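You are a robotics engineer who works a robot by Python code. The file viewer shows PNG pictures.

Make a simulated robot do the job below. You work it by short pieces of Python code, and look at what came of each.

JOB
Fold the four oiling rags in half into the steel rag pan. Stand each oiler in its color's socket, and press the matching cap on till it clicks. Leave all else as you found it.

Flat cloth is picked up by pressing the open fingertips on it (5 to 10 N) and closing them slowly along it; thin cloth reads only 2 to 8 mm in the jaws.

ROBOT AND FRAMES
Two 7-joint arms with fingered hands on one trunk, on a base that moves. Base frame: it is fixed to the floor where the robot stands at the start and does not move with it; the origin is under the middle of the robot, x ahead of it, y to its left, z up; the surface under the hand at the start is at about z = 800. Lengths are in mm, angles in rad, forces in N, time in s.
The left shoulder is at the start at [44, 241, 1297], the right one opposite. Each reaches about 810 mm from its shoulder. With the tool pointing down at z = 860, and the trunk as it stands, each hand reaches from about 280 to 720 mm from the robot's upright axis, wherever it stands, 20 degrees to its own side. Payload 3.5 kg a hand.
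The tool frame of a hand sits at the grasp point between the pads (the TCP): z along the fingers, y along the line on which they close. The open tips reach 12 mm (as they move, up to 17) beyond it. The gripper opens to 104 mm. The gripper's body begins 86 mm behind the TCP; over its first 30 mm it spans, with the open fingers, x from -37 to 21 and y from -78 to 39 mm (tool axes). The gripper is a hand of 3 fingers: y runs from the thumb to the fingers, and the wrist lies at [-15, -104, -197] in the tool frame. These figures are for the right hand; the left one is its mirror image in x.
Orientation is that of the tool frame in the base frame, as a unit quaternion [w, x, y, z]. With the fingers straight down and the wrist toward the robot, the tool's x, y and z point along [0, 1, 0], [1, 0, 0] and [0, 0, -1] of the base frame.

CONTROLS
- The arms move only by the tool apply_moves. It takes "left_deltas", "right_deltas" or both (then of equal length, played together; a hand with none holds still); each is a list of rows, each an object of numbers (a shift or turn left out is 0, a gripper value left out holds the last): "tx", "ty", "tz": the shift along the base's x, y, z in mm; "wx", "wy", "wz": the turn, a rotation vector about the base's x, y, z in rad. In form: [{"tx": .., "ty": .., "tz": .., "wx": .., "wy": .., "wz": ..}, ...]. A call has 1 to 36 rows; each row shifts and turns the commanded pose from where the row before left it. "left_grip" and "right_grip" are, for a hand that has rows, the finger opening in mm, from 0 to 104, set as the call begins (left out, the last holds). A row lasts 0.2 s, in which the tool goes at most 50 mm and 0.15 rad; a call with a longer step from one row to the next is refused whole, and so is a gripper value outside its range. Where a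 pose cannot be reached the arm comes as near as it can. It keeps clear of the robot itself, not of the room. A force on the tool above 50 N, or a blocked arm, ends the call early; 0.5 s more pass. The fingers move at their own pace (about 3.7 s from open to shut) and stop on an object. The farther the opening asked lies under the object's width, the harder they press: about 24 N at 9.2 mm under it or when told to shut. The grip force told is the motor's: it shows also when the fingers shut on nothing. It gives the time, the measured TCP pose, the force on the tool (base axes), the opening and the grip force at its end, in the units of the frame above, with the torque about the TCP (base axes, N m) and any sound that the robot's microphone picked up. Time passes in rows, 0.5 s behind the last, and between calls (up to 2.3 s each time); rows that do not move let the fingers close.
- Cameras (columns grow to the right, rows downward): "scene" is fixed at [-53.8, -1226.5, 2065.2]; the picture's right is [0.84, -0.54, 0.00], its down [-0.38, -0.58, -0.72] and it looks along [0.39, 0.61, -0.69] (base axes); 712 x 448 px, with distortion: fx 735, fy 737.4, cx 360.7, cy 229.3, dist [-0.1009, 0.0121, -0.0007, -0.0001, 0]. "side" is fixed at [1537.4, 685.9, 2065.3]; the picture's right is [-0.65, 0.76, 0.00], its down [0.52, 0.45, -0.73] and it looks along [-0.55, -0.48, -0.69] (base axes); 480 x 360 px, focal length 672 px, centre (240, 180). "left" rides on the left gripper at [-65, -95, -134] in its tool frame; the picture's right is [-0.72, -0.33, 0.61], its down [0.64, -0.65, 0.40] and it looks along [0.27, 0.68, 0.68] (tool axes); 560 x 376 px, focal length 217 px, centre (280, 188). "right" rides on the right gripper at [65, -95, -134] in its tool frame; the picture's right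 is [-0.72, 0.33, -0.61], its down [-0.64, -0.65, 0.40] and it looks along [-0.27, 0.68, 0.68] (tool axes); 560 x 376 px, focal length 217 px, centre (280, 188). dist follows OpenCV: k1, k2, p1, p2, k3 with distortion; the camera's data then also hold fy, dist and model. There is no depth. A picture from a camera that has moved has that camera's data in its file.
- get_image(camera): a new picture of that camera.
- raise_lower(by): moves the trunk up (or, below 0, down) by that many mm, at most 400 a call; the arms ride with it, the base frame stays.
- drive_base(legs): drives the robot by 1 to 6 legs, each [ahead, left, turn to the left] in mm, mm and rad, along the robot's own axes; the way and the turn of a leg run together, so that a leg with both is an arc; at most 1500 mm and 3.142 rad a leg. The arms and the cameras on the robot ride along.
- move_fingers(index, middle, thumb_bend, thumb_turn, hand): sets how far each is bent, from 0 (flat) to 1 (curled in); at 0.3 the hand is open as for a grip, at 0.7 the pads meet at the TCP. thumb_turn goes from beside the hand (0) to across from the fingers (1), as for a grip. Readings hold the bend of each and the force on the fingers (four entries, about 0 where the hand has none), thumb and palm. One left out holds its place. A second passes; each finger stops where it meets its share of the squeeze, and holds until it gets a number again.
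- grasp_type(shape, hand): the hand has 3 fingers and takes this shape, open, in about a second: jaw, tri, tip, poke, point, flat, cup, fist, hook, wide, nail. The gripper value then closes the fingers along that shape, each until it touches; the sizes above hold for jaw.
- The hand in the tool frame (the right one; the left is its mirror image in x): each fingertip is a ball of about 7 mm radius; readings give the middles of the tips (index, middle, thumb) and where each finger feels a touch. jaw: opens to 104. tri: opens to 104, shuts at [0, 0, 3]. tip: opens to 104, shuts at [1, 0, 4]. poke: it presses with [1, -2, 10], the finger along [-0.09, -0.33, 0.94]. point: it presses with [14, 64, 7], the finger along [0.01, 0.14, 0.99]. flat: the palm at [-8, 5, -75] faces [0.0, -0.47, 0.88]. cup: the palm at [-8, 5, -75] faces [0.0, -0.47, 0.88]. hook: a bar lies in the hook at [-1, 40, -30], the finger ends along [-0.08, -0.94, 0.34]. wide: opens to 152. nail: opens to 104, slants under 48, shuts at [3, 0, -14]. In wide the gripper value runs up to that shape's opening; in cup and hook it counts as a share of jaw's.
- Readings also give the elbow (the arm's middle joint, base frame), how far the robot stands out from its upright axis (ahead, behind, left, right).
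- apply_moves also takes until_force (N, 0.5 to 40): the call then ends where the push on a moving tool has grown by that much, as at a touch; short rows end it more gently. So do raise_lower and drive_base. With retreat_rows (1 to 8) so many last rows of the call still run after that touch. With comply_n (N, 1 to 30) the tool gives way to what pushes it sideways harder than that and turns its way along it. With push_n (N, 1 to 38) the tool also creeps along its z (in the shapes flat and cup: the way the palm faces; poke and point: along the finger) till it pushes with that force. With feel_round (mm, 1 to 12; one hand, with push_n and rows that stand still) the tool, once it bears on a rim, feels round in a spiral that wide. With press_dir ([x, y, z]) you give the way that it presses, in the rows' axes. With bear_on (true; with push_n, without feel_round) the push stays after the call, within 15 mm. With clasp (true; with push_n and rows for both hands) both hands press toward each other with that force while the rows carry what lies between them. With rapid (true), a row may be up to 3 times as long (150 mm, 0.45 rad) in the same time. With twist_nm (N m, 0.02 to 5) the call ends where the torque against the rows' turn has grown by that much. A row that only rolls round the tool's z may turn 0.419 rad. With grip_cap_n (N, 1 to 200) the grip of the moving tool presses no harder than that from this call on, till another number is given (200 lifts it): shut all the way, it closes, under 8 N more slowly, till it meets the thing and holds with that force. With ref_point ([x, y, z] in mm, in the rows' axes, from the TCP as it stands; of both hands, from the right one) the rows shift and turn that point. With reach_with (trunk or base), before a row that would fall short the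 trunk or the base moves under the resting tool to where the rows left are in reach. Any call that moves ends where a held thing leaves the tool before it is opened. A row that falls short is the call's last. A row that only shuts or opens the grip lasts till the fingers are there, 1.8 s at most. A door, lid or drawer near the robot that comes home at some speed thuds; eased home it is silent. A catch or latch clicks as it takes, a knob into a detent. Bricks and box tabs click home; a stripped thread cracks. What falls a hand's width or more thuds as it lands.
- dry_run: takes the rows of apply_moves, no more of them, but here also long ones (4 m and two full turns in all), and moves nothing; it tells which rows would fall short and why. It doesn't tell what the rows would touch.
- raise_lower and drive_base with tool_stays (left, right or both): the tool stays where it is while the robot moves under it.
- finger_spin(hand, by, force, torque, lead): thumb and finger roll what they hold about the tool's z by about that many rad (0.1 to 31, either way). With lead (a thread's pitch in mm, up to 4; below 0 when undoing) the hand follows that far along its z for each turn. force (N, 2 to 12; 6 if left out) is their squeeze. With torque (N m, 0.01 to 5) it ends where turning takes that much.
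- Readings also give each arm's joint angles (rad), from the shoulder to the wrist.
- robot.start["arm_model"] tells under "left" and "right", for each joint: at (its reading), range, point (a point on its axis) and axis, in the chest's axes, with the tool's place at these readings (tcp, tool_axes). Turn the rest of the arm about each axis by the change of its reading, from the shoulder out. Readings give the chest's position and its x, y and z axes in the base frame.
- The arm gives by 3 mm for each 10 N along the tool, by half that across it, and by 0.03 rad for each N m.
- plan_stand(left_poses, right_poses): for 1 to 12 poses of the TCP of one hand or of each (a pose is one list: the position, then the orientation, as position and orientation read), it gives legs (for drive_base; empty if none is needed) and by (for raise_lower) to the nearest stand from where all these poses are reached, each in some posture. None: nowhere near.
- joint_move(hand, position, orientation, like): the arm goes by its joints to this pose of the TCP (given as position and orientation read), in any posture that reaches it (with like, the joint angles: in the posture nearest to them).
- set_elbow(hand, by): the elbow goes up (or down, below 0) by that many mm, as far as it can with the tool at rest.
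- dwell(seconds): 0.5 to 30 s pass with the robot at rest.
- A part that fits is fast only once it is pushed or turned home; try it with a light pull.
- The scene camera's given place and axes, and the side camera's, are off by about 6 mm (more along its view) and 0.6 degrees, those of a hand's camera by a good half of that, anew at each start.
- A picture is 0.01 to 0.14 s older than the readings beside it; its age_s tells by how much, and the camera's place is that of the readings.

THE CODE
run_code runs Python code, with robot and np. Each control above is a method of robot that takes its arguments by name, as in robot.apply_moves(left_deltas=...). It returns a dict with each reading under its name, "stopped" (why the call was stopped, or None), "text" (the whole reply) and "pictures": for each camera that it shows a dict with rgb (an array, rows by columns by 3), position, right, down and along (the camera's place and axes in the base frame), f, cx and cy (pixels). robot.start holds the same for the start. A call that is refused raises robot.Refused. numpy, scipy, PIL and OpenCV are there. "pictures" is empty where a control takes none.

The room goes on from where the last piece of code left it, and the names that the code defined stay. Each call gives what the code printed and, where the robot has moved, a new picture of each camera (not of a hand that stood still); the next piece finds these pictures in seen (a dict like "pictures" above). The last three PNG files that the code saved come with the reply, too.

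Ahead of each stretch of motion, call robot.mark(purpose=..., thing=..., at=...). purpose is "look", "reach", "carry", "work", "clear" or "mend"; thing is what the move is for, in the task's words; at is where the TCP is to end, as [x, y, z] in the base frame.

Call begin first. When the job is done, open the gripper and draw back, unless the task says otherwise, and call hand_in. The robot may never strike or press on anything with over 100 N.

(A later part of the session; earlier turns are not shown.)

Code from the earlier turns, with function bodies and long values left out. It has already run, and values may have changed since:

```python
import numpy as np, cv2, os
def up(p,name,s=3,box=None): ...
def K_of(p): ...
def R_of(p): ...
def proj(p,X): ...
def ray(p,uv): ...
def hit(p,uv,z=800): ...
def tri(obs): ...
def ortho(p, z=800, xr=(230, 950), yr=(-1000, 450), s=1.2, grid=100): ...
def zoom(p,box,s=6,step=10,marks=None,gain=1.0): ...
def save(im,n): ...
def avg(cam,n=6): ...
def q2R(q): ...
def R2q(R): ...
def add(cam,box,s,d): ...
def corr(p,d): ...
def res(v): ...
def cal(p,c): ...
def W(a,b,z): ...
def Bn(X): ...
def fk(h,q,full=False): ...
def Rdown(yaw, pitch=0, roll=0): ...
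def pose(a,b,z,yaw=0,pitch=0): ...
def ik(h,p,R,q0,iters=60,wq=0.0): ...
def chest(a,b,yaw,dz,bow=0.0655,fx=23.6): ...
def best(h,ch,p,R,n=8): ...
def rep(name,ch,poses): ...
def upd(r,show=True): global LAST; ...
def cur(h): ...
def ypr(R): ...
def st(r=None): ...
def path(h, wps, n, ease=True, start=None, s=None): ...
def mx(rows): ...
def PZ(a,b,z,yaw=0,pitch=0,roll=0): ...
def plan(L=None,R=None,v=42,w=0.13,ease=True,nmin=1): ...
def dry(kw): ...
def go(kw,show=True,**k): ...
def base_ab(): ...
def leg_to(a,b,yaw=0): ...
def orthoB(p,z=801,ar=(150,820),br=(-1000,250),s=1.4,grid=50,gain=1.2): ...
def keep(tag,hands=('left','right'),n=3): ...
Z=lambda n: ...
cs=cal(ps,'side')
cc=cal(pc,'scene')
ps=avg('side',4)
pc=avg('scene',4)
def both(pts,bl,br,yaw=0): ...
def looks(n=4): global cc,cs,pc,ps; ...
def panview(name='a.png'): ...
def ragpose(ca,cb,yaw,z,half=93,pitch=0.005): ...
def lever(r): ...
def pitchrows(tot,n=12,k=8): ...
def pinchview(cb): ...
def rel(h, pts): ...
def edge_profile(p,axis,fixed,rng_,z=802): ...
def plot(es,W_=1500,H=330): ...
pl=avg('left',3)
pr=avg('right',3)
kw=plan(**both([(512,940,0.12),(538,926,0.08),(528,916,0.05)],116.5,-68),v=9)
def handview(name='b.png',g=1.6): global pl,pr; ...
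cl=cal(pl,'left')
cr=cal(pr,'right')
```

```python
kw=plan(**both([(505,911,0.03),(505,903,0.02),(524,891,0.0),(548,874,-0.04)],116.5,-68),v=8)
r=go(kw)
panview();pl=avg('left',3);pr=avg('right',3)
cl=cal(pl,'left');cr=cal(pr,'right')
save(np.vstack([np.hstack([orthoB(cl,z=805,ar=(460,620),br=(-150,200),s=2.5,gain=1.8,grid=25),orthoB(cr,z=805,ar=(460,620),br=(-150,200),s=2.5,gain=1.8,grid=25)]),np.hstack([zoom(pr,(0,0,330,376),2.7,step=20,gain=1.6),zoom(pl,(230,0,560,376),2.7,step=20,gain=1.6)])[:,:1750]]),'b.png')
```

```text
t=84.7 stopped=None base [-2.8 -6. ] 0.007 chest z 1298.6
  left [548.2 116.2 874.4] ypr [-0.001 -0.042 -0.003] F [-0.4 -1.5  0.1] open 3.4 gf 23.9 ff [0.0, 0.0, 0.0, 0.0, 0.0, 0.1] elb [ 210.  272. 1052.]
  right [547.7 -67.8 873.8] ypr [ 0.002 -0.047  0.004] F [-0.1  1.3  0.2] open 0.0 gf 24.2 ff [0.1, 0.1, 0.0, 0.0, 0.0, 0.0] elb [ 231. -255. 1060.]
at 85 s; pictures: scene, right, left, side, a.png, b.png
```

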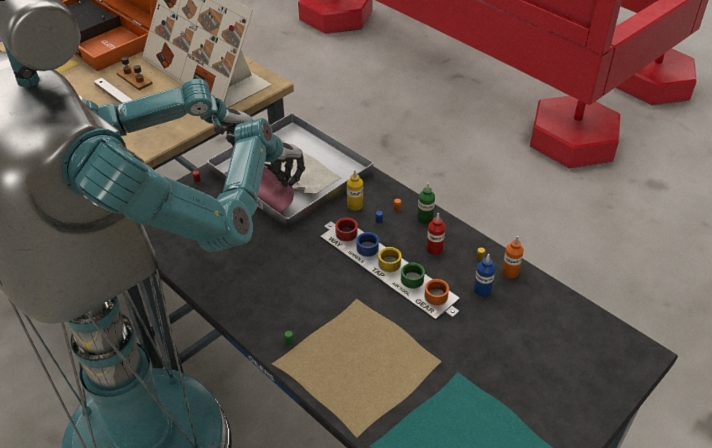

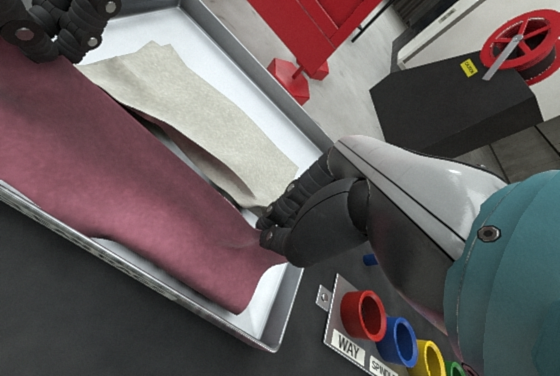

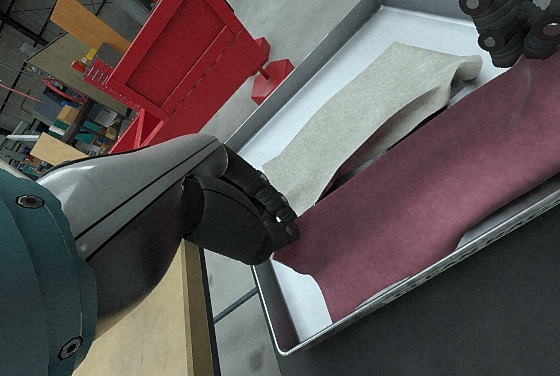

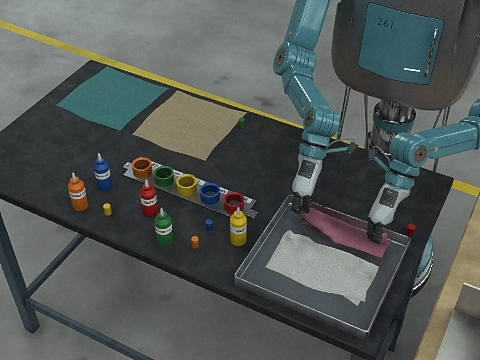

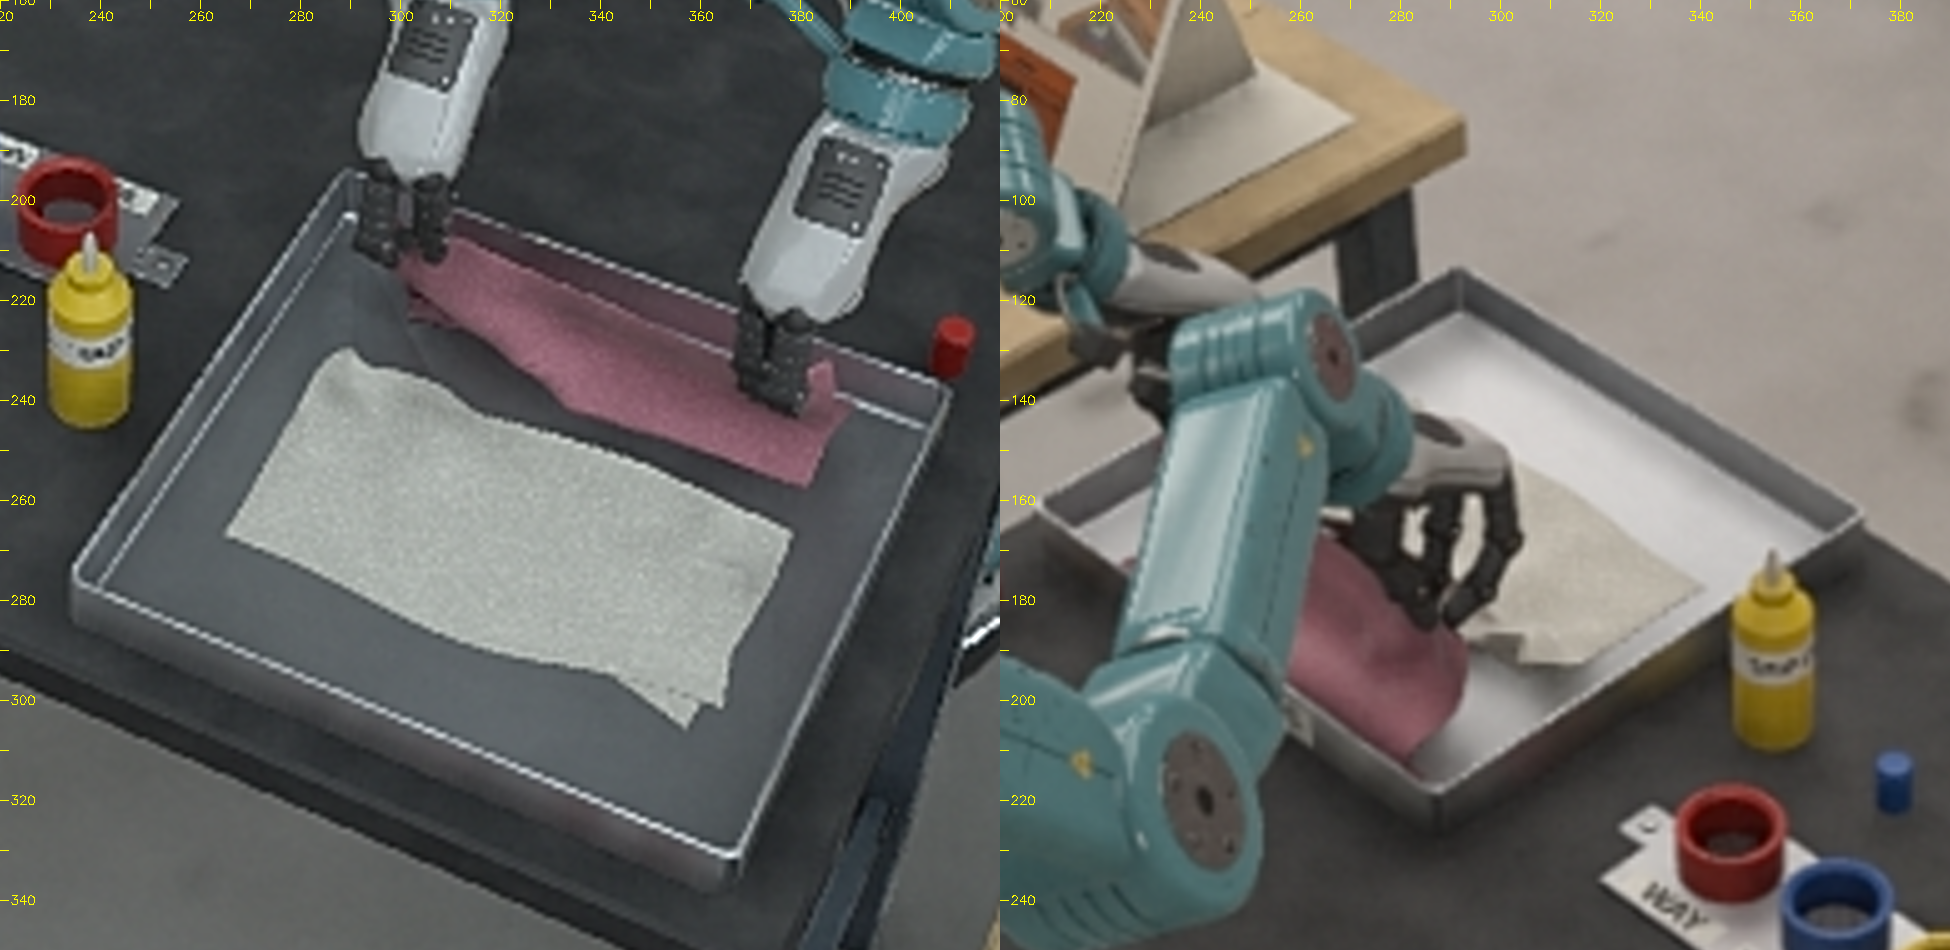

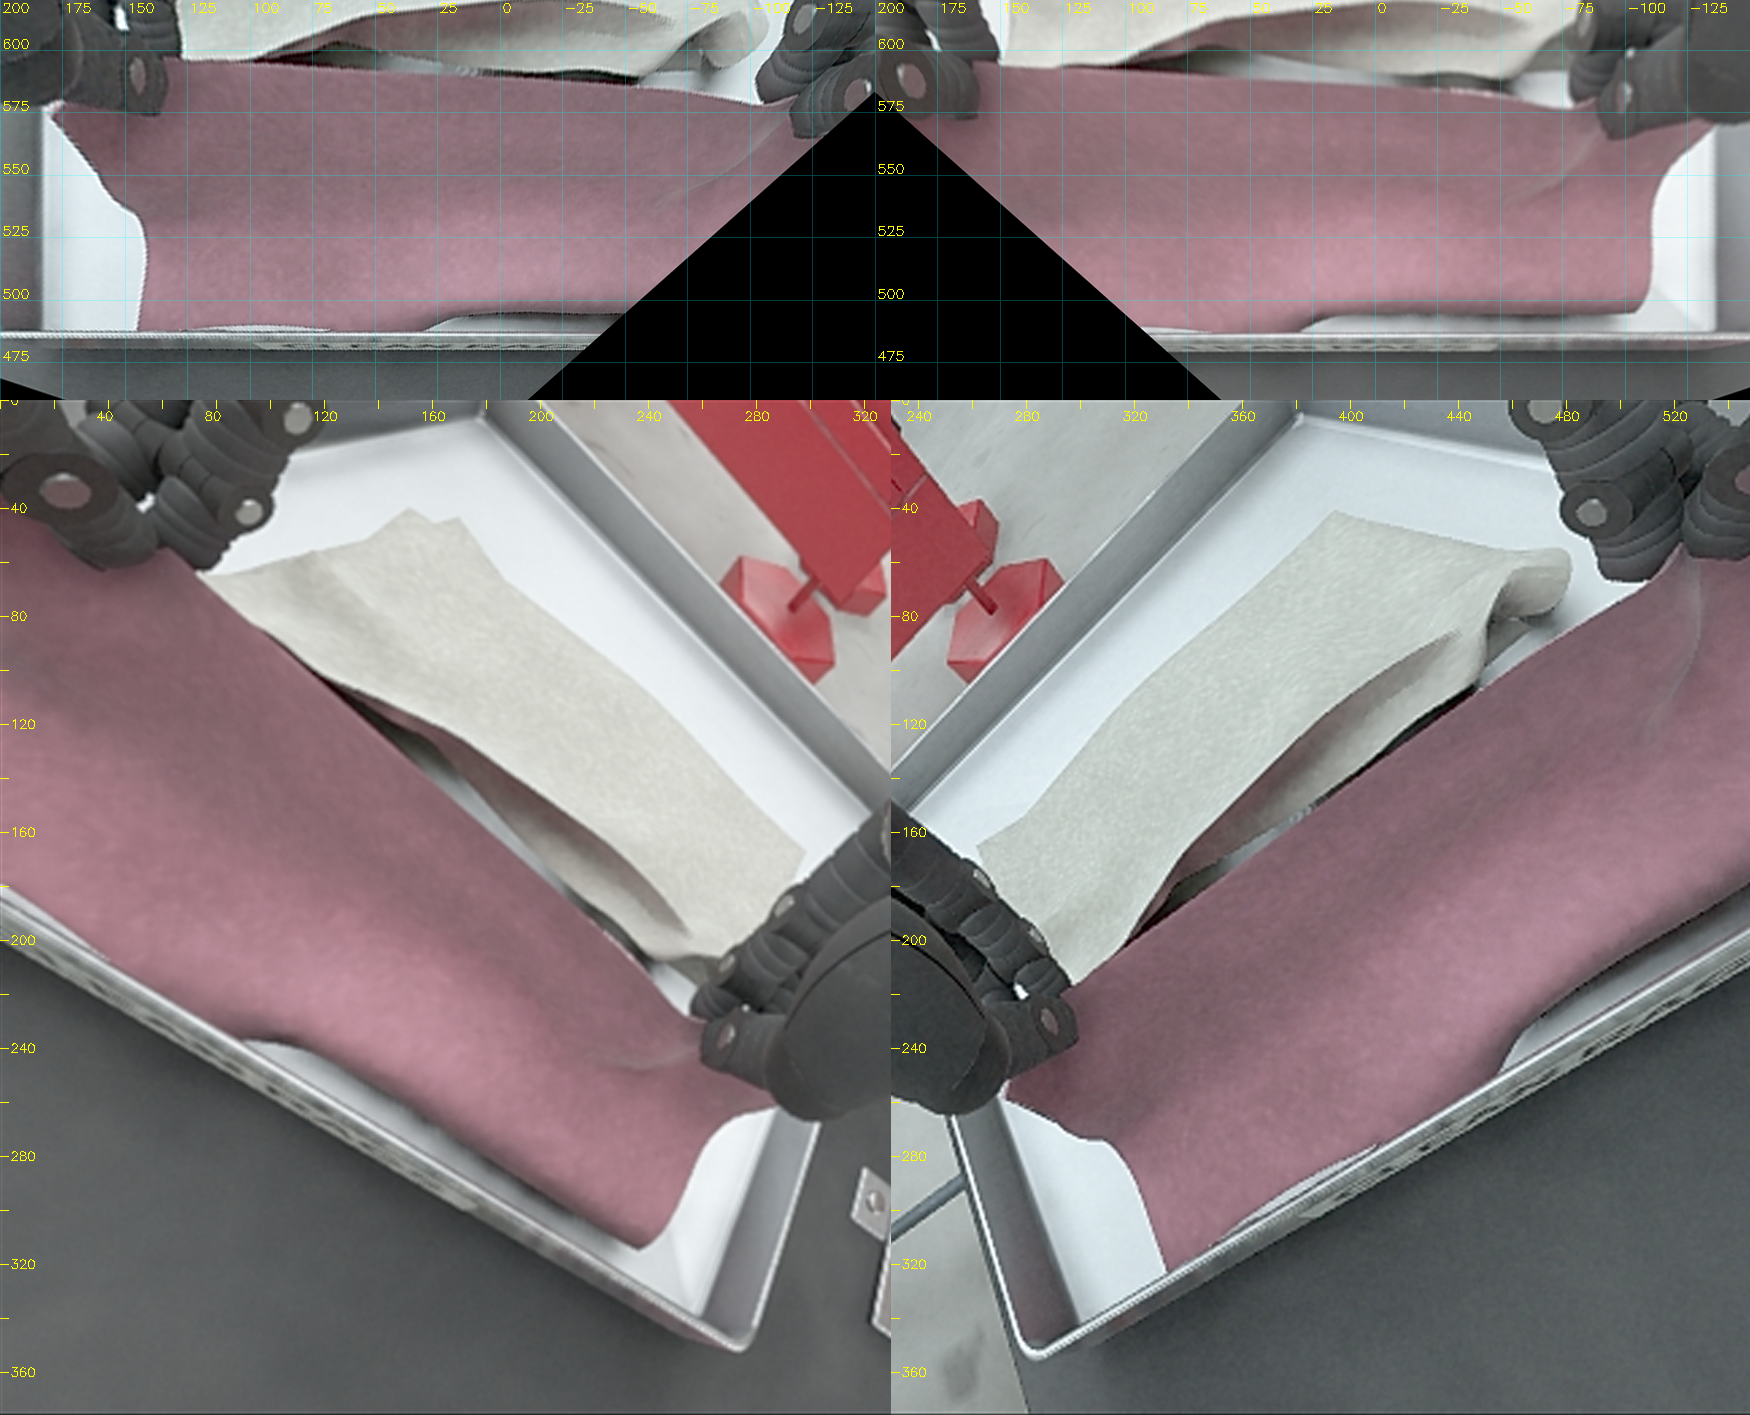

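```python
looks(10); pr=avg('right',6); pl=avg('left',6)
save(np.vstack([np.hstack([zoom(pc,(250,170,310,225),14,gain=1.9),zoom(ps,(285,195,345,250),14,gain=1.9)]),np.hstack([zoom(pr,(150,230,290,340),6,gain=2.0),zoom(pl,(420,130,560,240),6,gain=2.0)])]),'a.png')
```

```text
at 85 s; pictures: a.png
```

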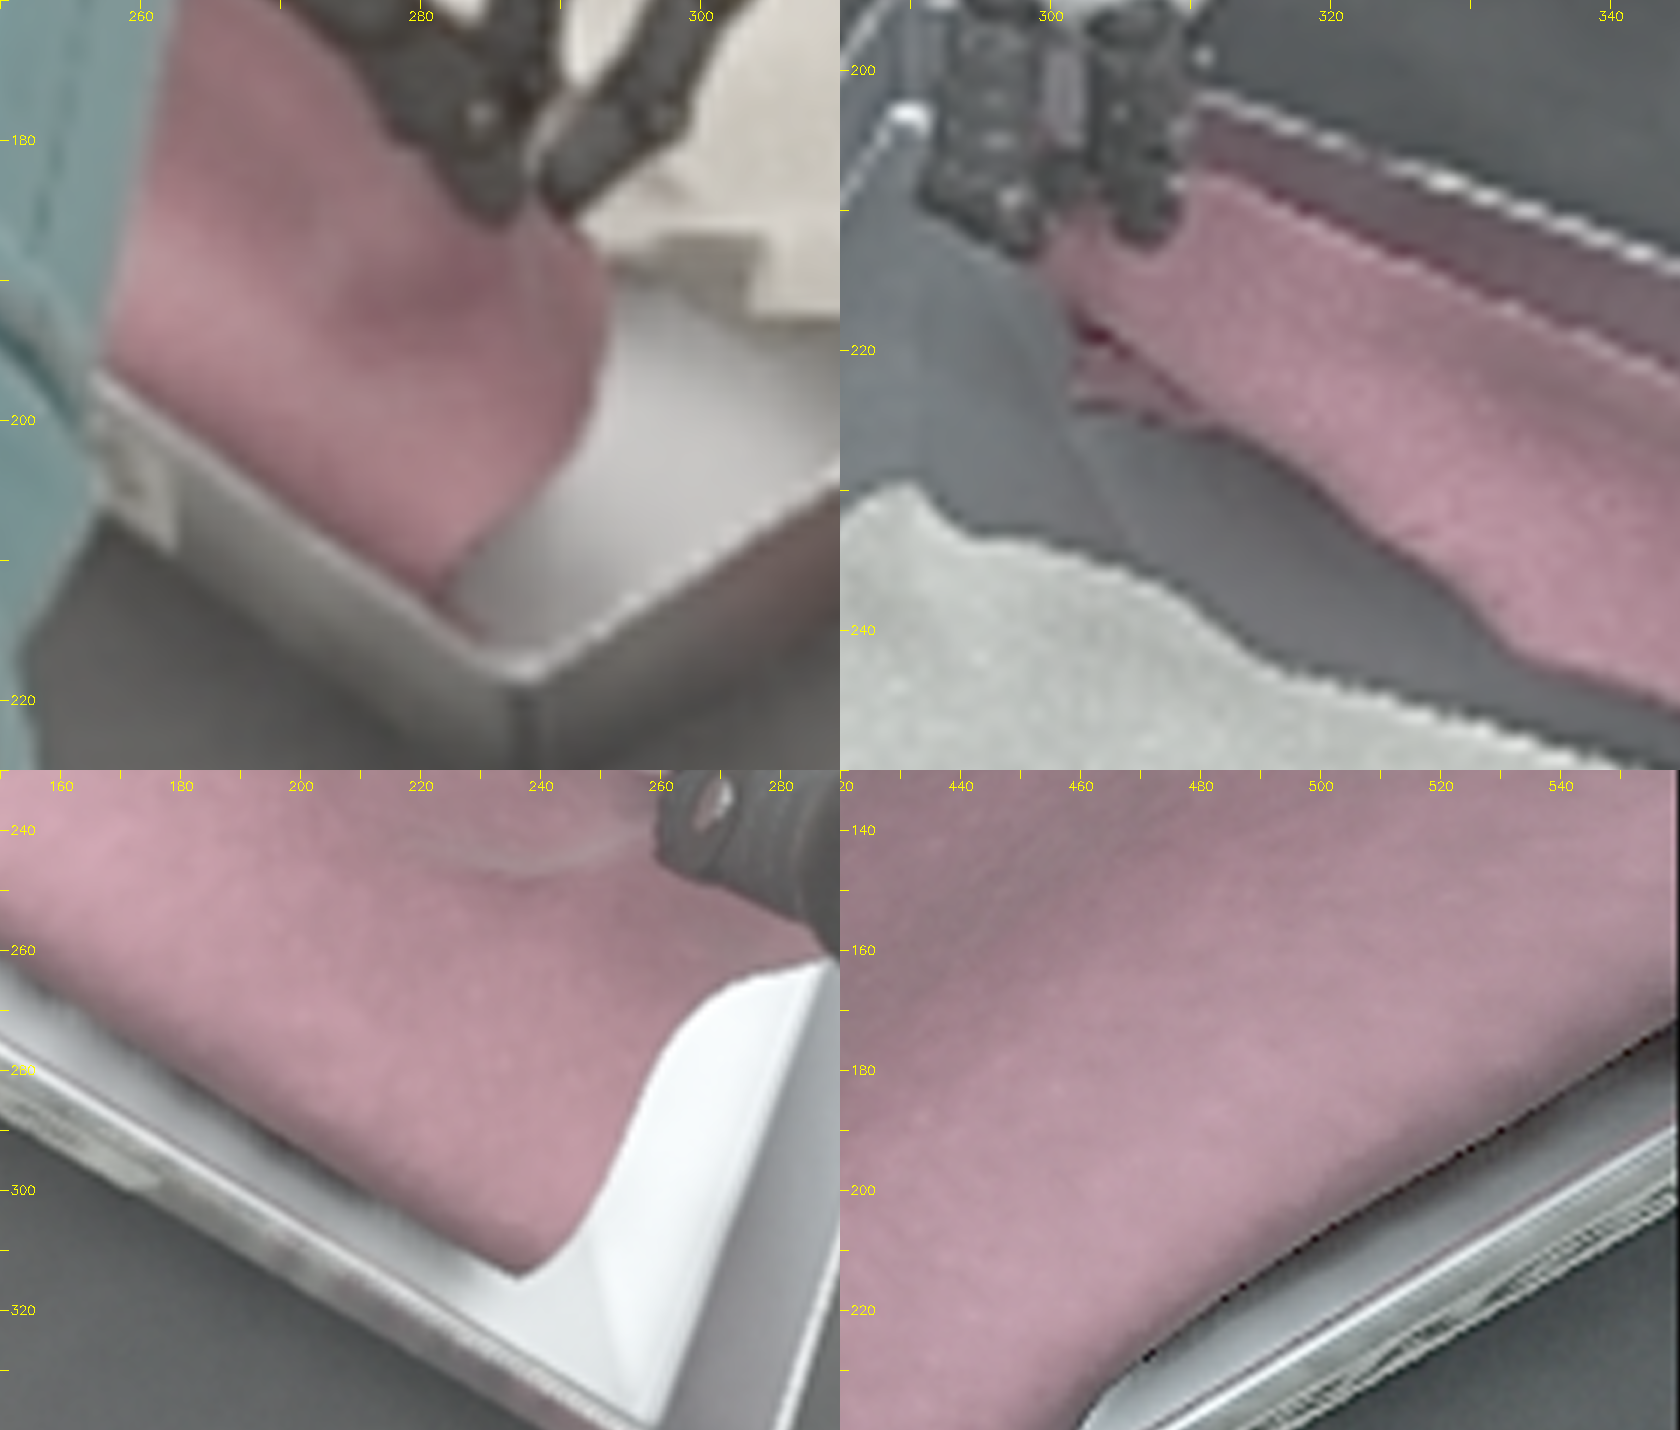

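```python
kw=plan(**both([(594,880,-0.06)],116.5,-68),v=8)
r=go(kw)
def nearview():
    global pl,pr,cl,cr
    panview();pl=avg('left',3);pr=avg('right',3)
    cl=cal(pl,'left');cr=cal(pr,'right')
    save(np.vstack([np.hstack([orthoB(cl,z=805,ar=(460,620),br=(-150,200),s=2.5,gain=1.8,grid=25),orthoB(cr,z=805,ar=(460,620),br=(-150,200),s=2.5,gain=1.8,grid=25)]),np.hstack([zoom(pr,(0,0,330,376),2.7,step=20,gain=1.6),zoom(pl,(230,0,560,376),2.7,step=20,gain=1.6)])[:,:1750]]),'b.png')
nearview()
```

```text
t=86.7 stopped=None base [-2.8 -6. ] 0.007 chest z 1298.6
  left [593.8 116.  879.4] ypr [-0.    -0.067  0.003] F [-0.6 -1.9 -0.3] open 3.4 gf 23.8 ff [0.1, 0.0, 0.0, 0.0, 0.0, 0.0] elb [ 249.  249. 1081.]
  right [594.1 -68.9 879.8] ypr [-0.008 -0.051 -0.   ] F [ 0.2  2.1 -0.2] open 0.0 gf 24.0 ff [0.0, 0.1, 0.0, 0.1, 0.0, 0.0] elb [ 263. -232. 1091.]
at 87 s; pictures: scene, right, left, side, a.png, b.png
```

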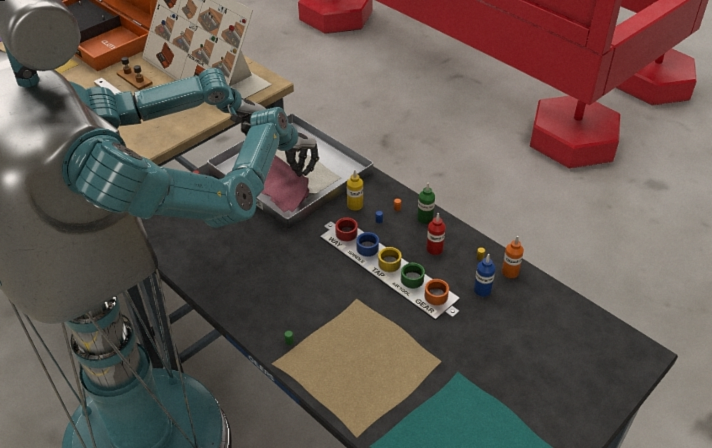

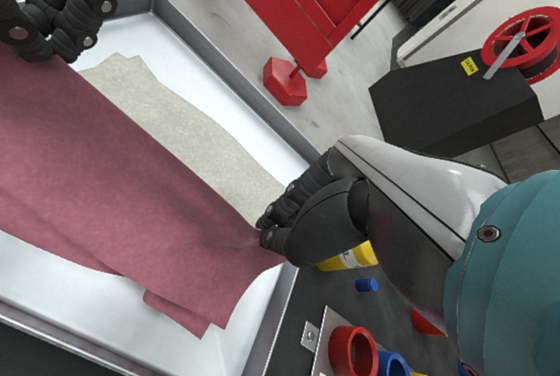

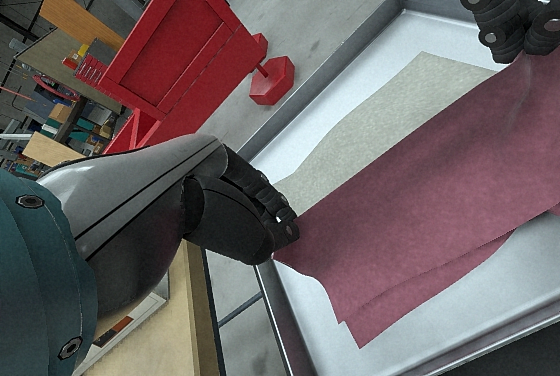

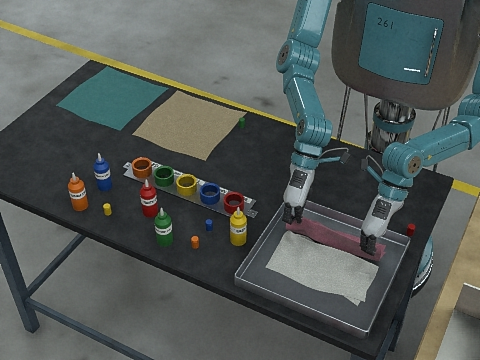

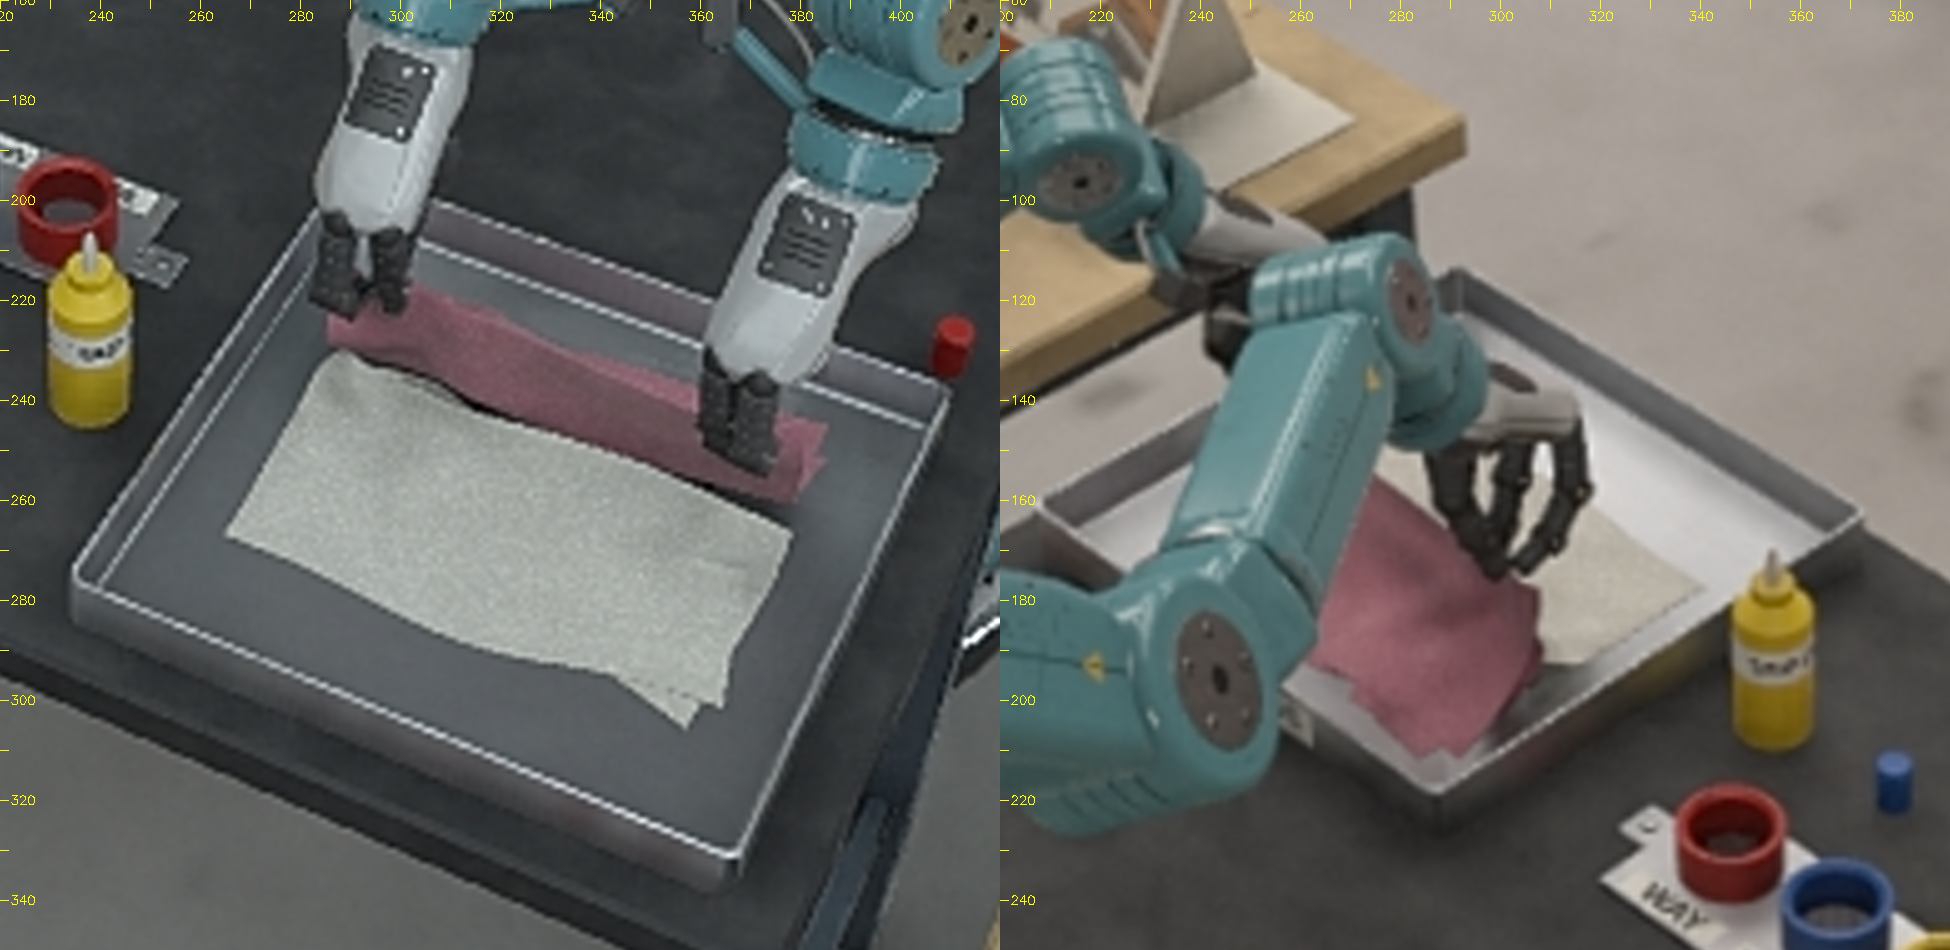

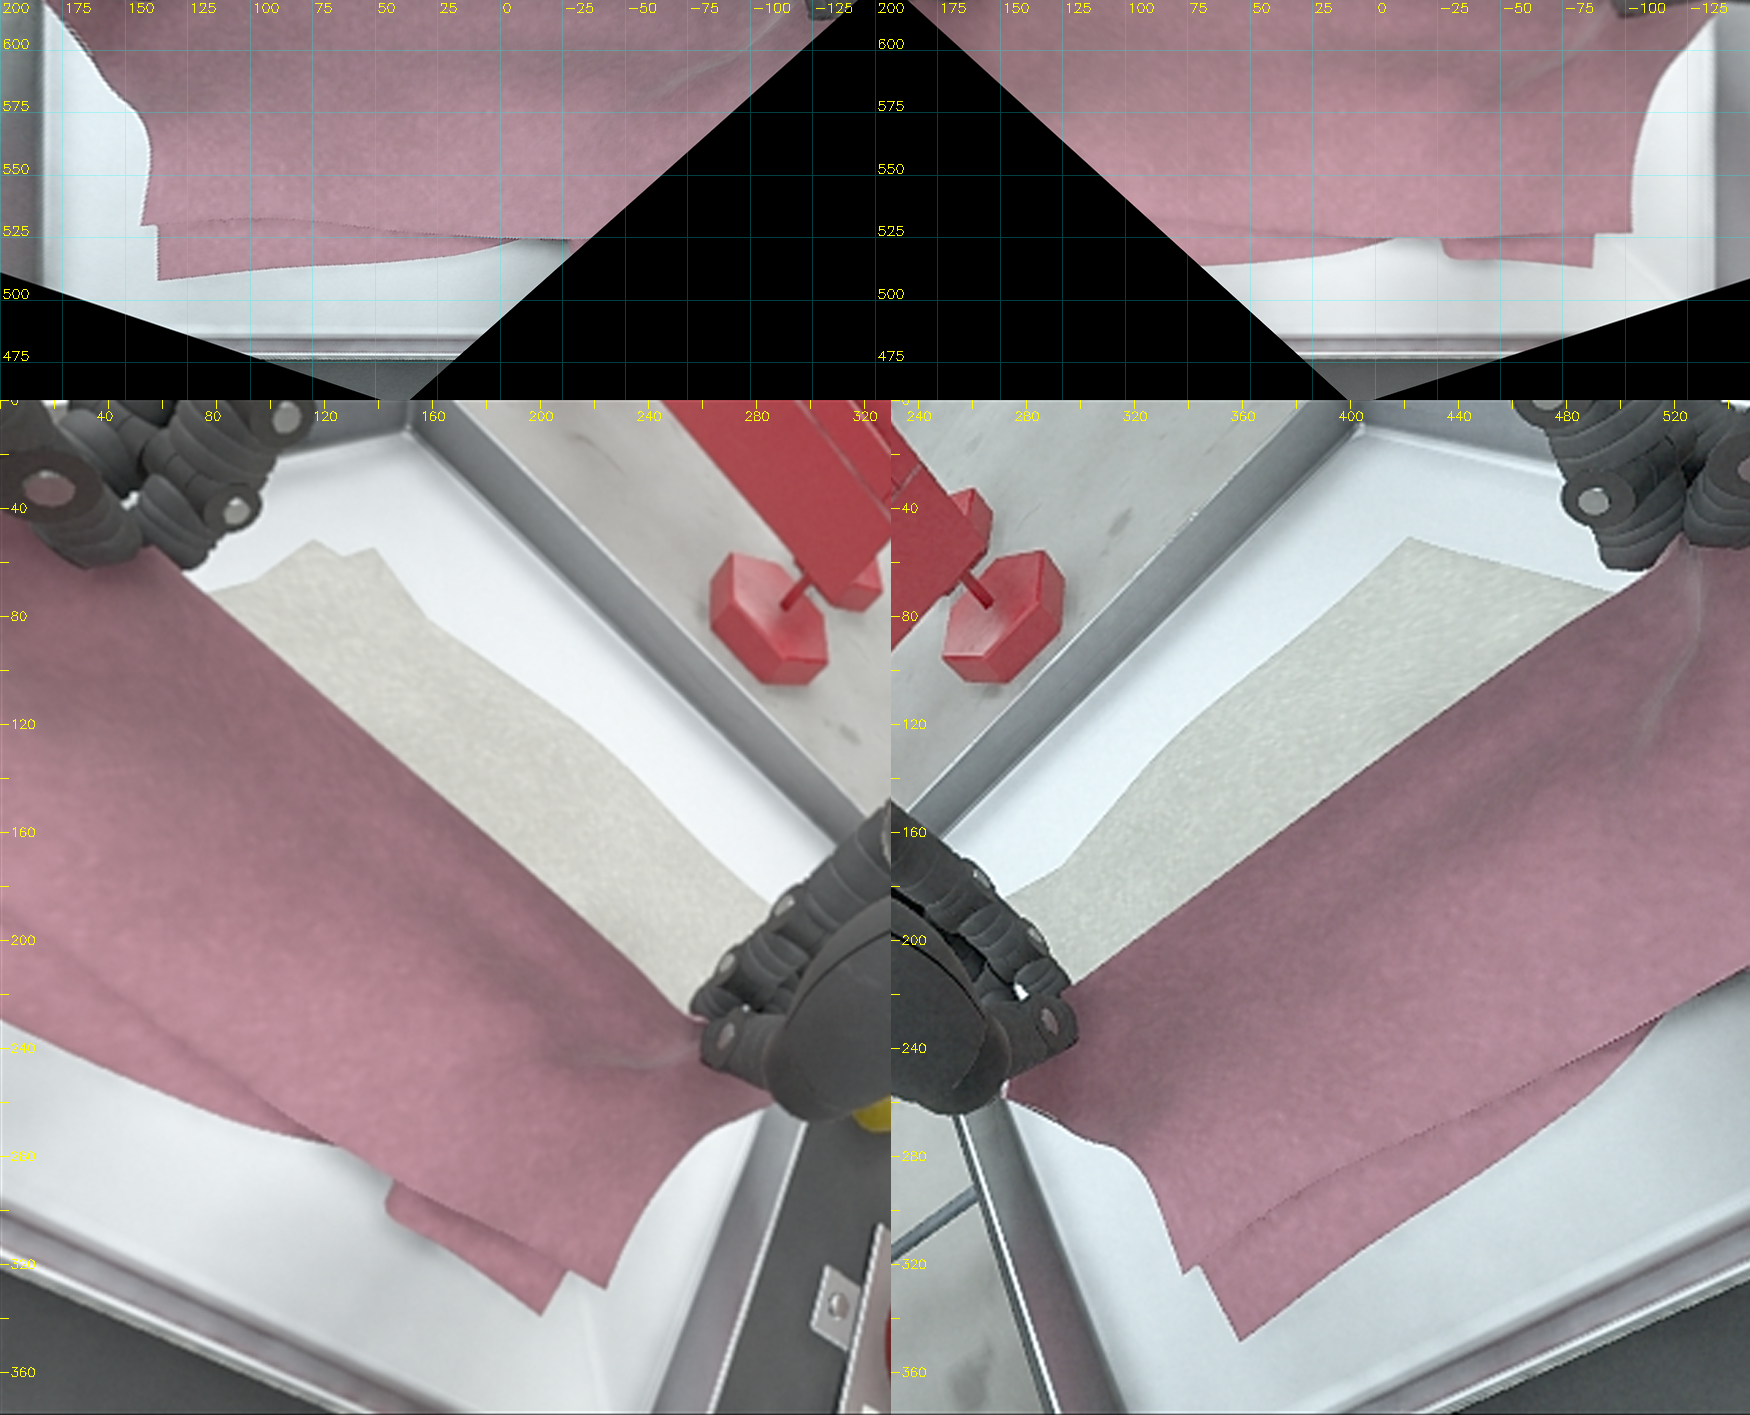

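```python
kw=plan(**both([(606,858,-0.05),(617,838,-0.04)],116.5,-68),v=9)
dry(kw); r=go(kw)
nearview()
```

```text
DRY n=8: every row is in reach
left fingertips at the last pose, as now bent (base frame): [[586.0, 246.0, 833.0], [578.0, 259.0, 835.0], [573.0, 246.0, 838.0]]
right fingertips at the last pose, as now bent (base frame): [[615.0, 75.0, 835.0], [623.0, 59.0, 837.0], [610.0, 64.0, 837.0]]
t=88.7 stopped=None base [-2.8 -6. ] 0.007 chest z 1298.3
  left [617.1 116.8 837.9] ypr [-0.002 -0.042 -0.005] F [ 0.3 -2.   0.3] open 3.4 gf 24.2 ff [0.1, 0.0, 0.0, 0.0, 0.1, 0.1] elb [ 263.  227. 1094.]
  right [617.4 -67.4 837.5] ypr [ 0.002 -0.041  0.   ] F [0.  1.8 0.5] open 0.0 gf 24.2 ff [0.1, 0.0, 0.0, 0.0, 0.0, 0.0] elb [ 286. -211. 1122.]
at 89 s; pictures: scene, right, left, side, a.png, b.png
```

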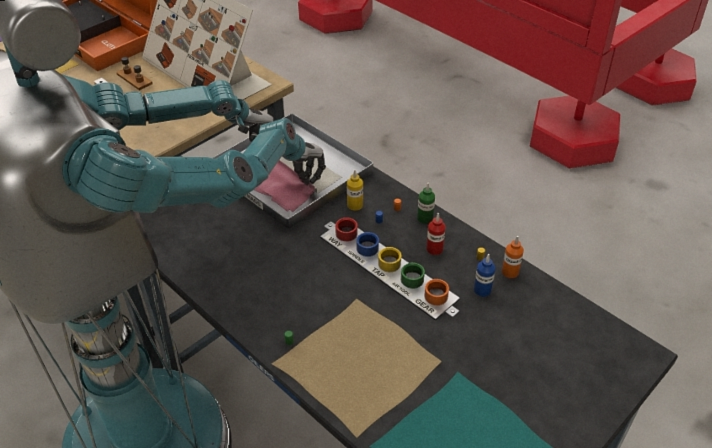

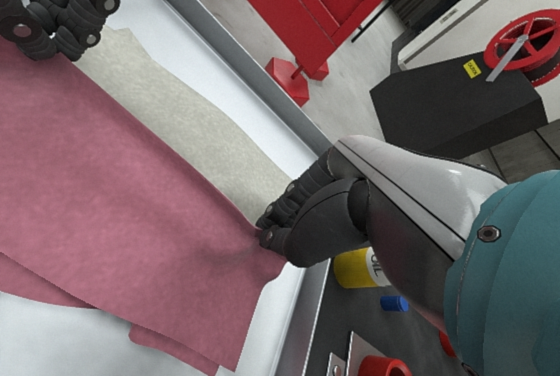

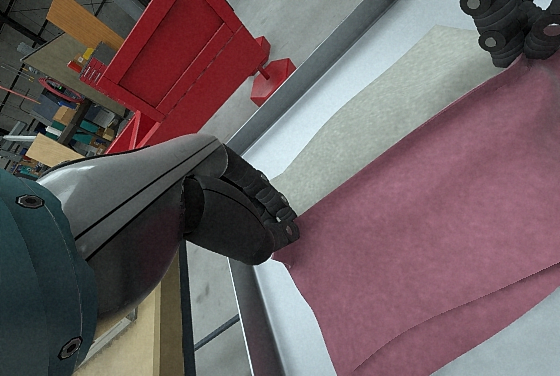

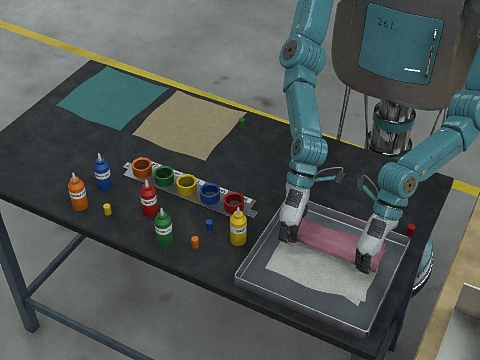

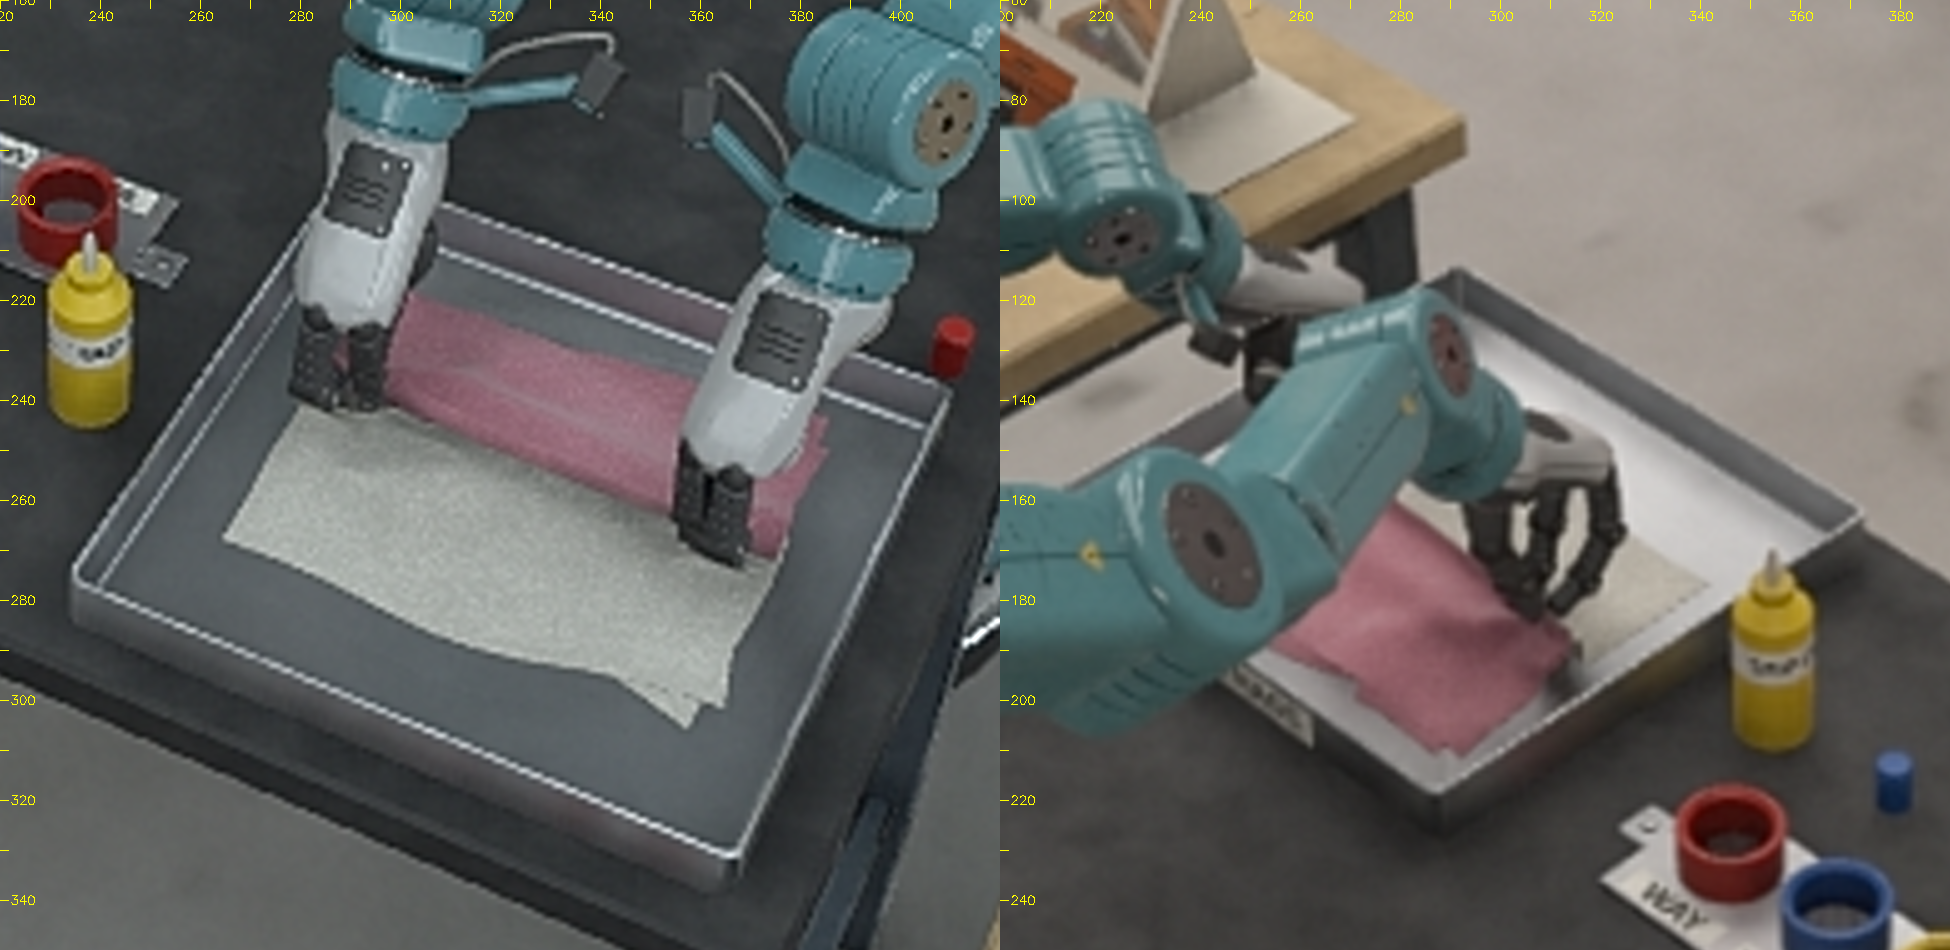

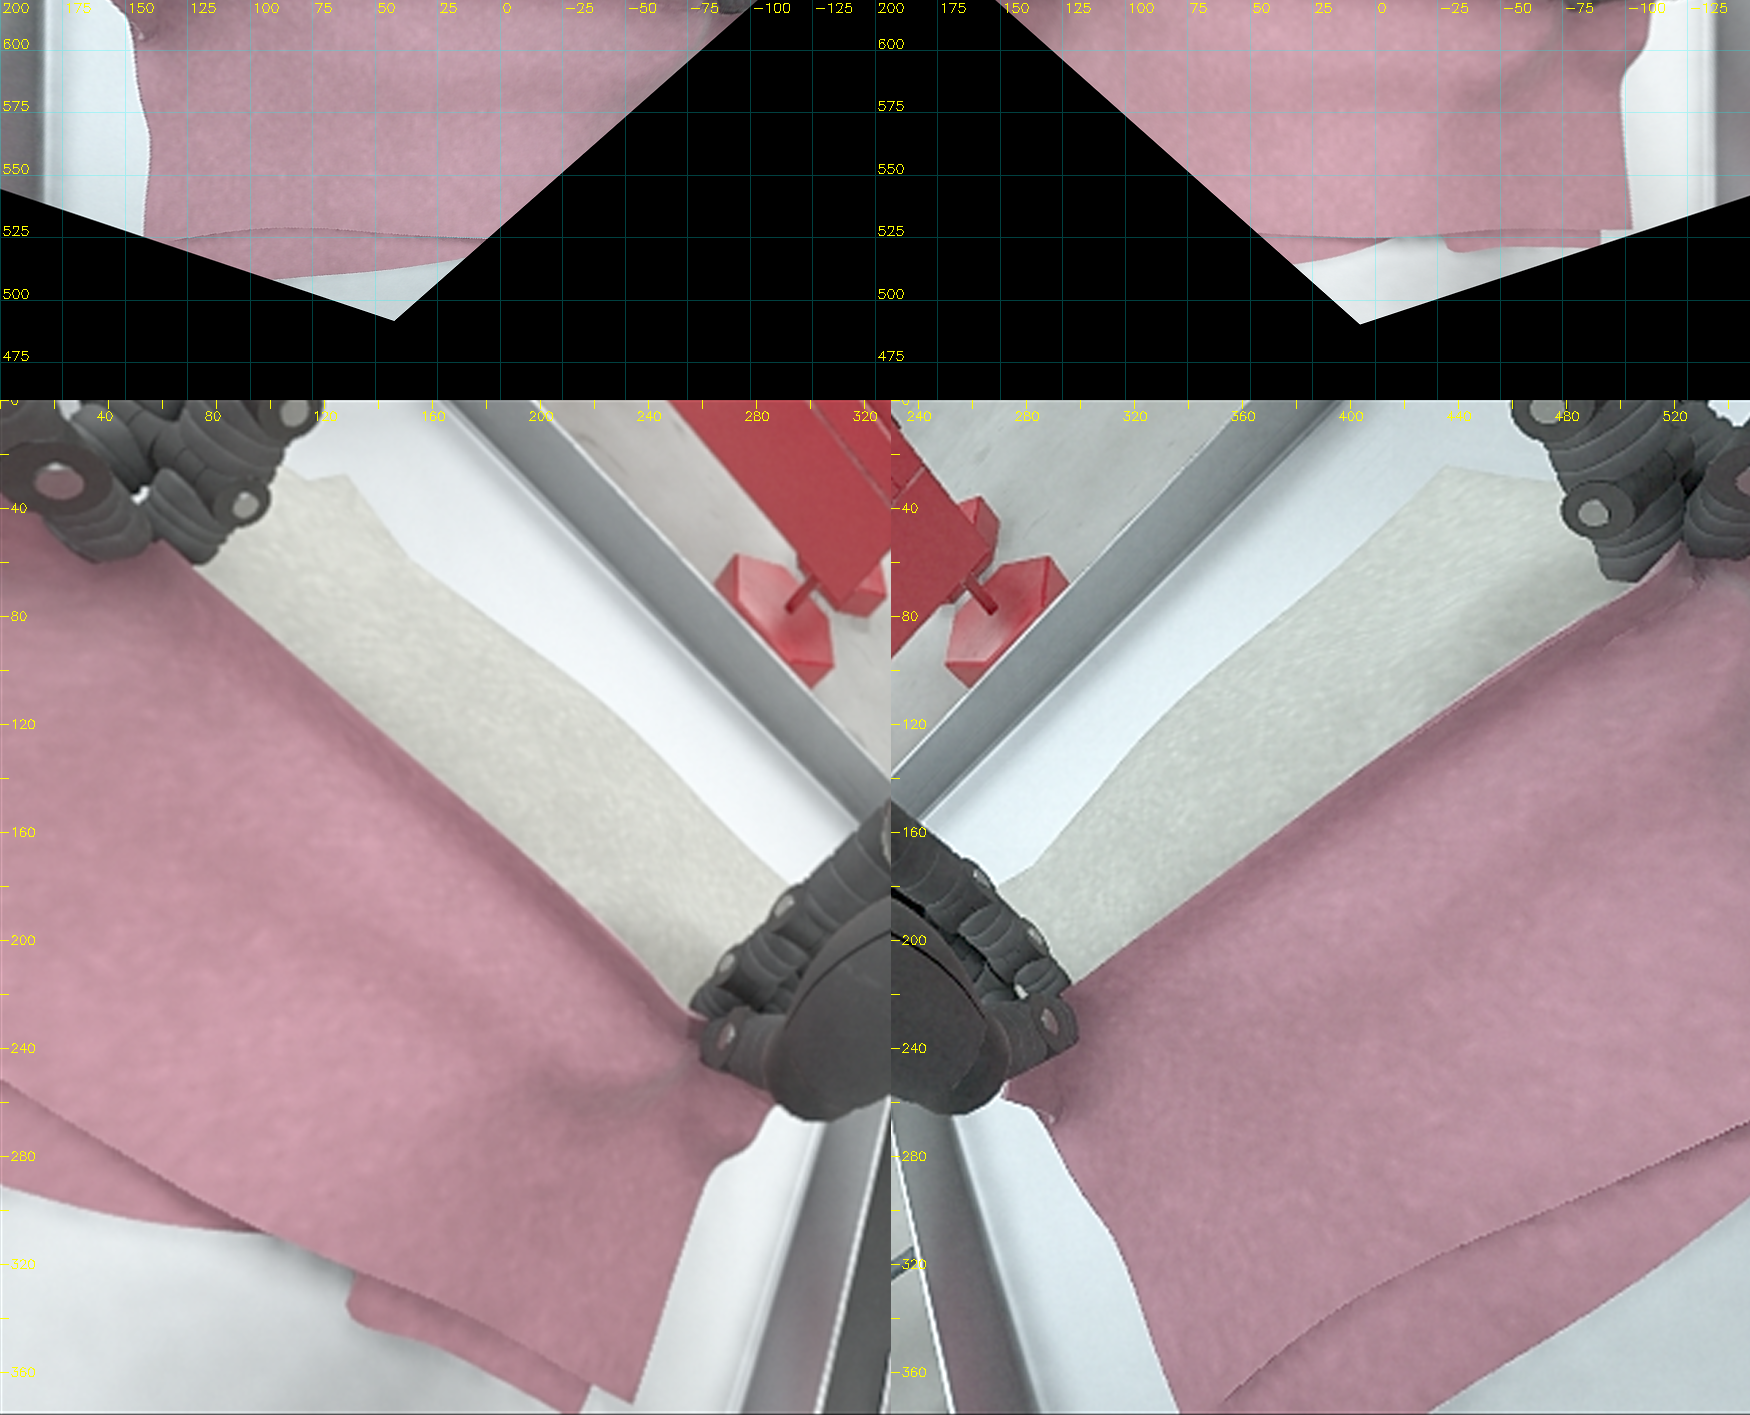

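```python
robot.mark(purpose='clear',thing='pink oiling rag',at=list(W(500,117,930)))
kw=plan(**both([(622,841,-0.03)],116.5,-68),nmin=5)
r=go(kw,left_grip=26,right_grip=26,show=False)
kw=plan(**both([(618,875,0.0),(560,915,0.03),(440,925,0.05)],116.5,-69),v=32)
r=go(kw)
panview()
save(np.hstack([orthoB(cs,z=806,ar=(470,810),br=(-150,200),s=2.5),orthoB(cc,z=806,ar=(470,810),br=(-150,200),s=2.5)]),'b.png')
```

```text
t=92.7 stopped=None base [-2.8 -6. ] 0.007 chest z 1298.5
  left [439.9 115.9 925.6] ypr [0.002 0.053 0.001] F [ 0.3 -0.6  0. ] open 27.4 gf 0.1 ff [0.0, 0.0, 0.0, 0.0, 0.0, 0.0] elb [ 139.  319. 1027.]
  right [439.4 -69.8 924.3] ypr [-0.     0.049 -0.004] F [0.8 0.3 0.2] open 23.4 gf 0.0 ff [0.0, 0.0, 0.1, 0.0, 0.0, 0.0] elb [ 228. -344. 1077.]
at 93 s; pictures: scene, right, left, side, a.png, b.png
```

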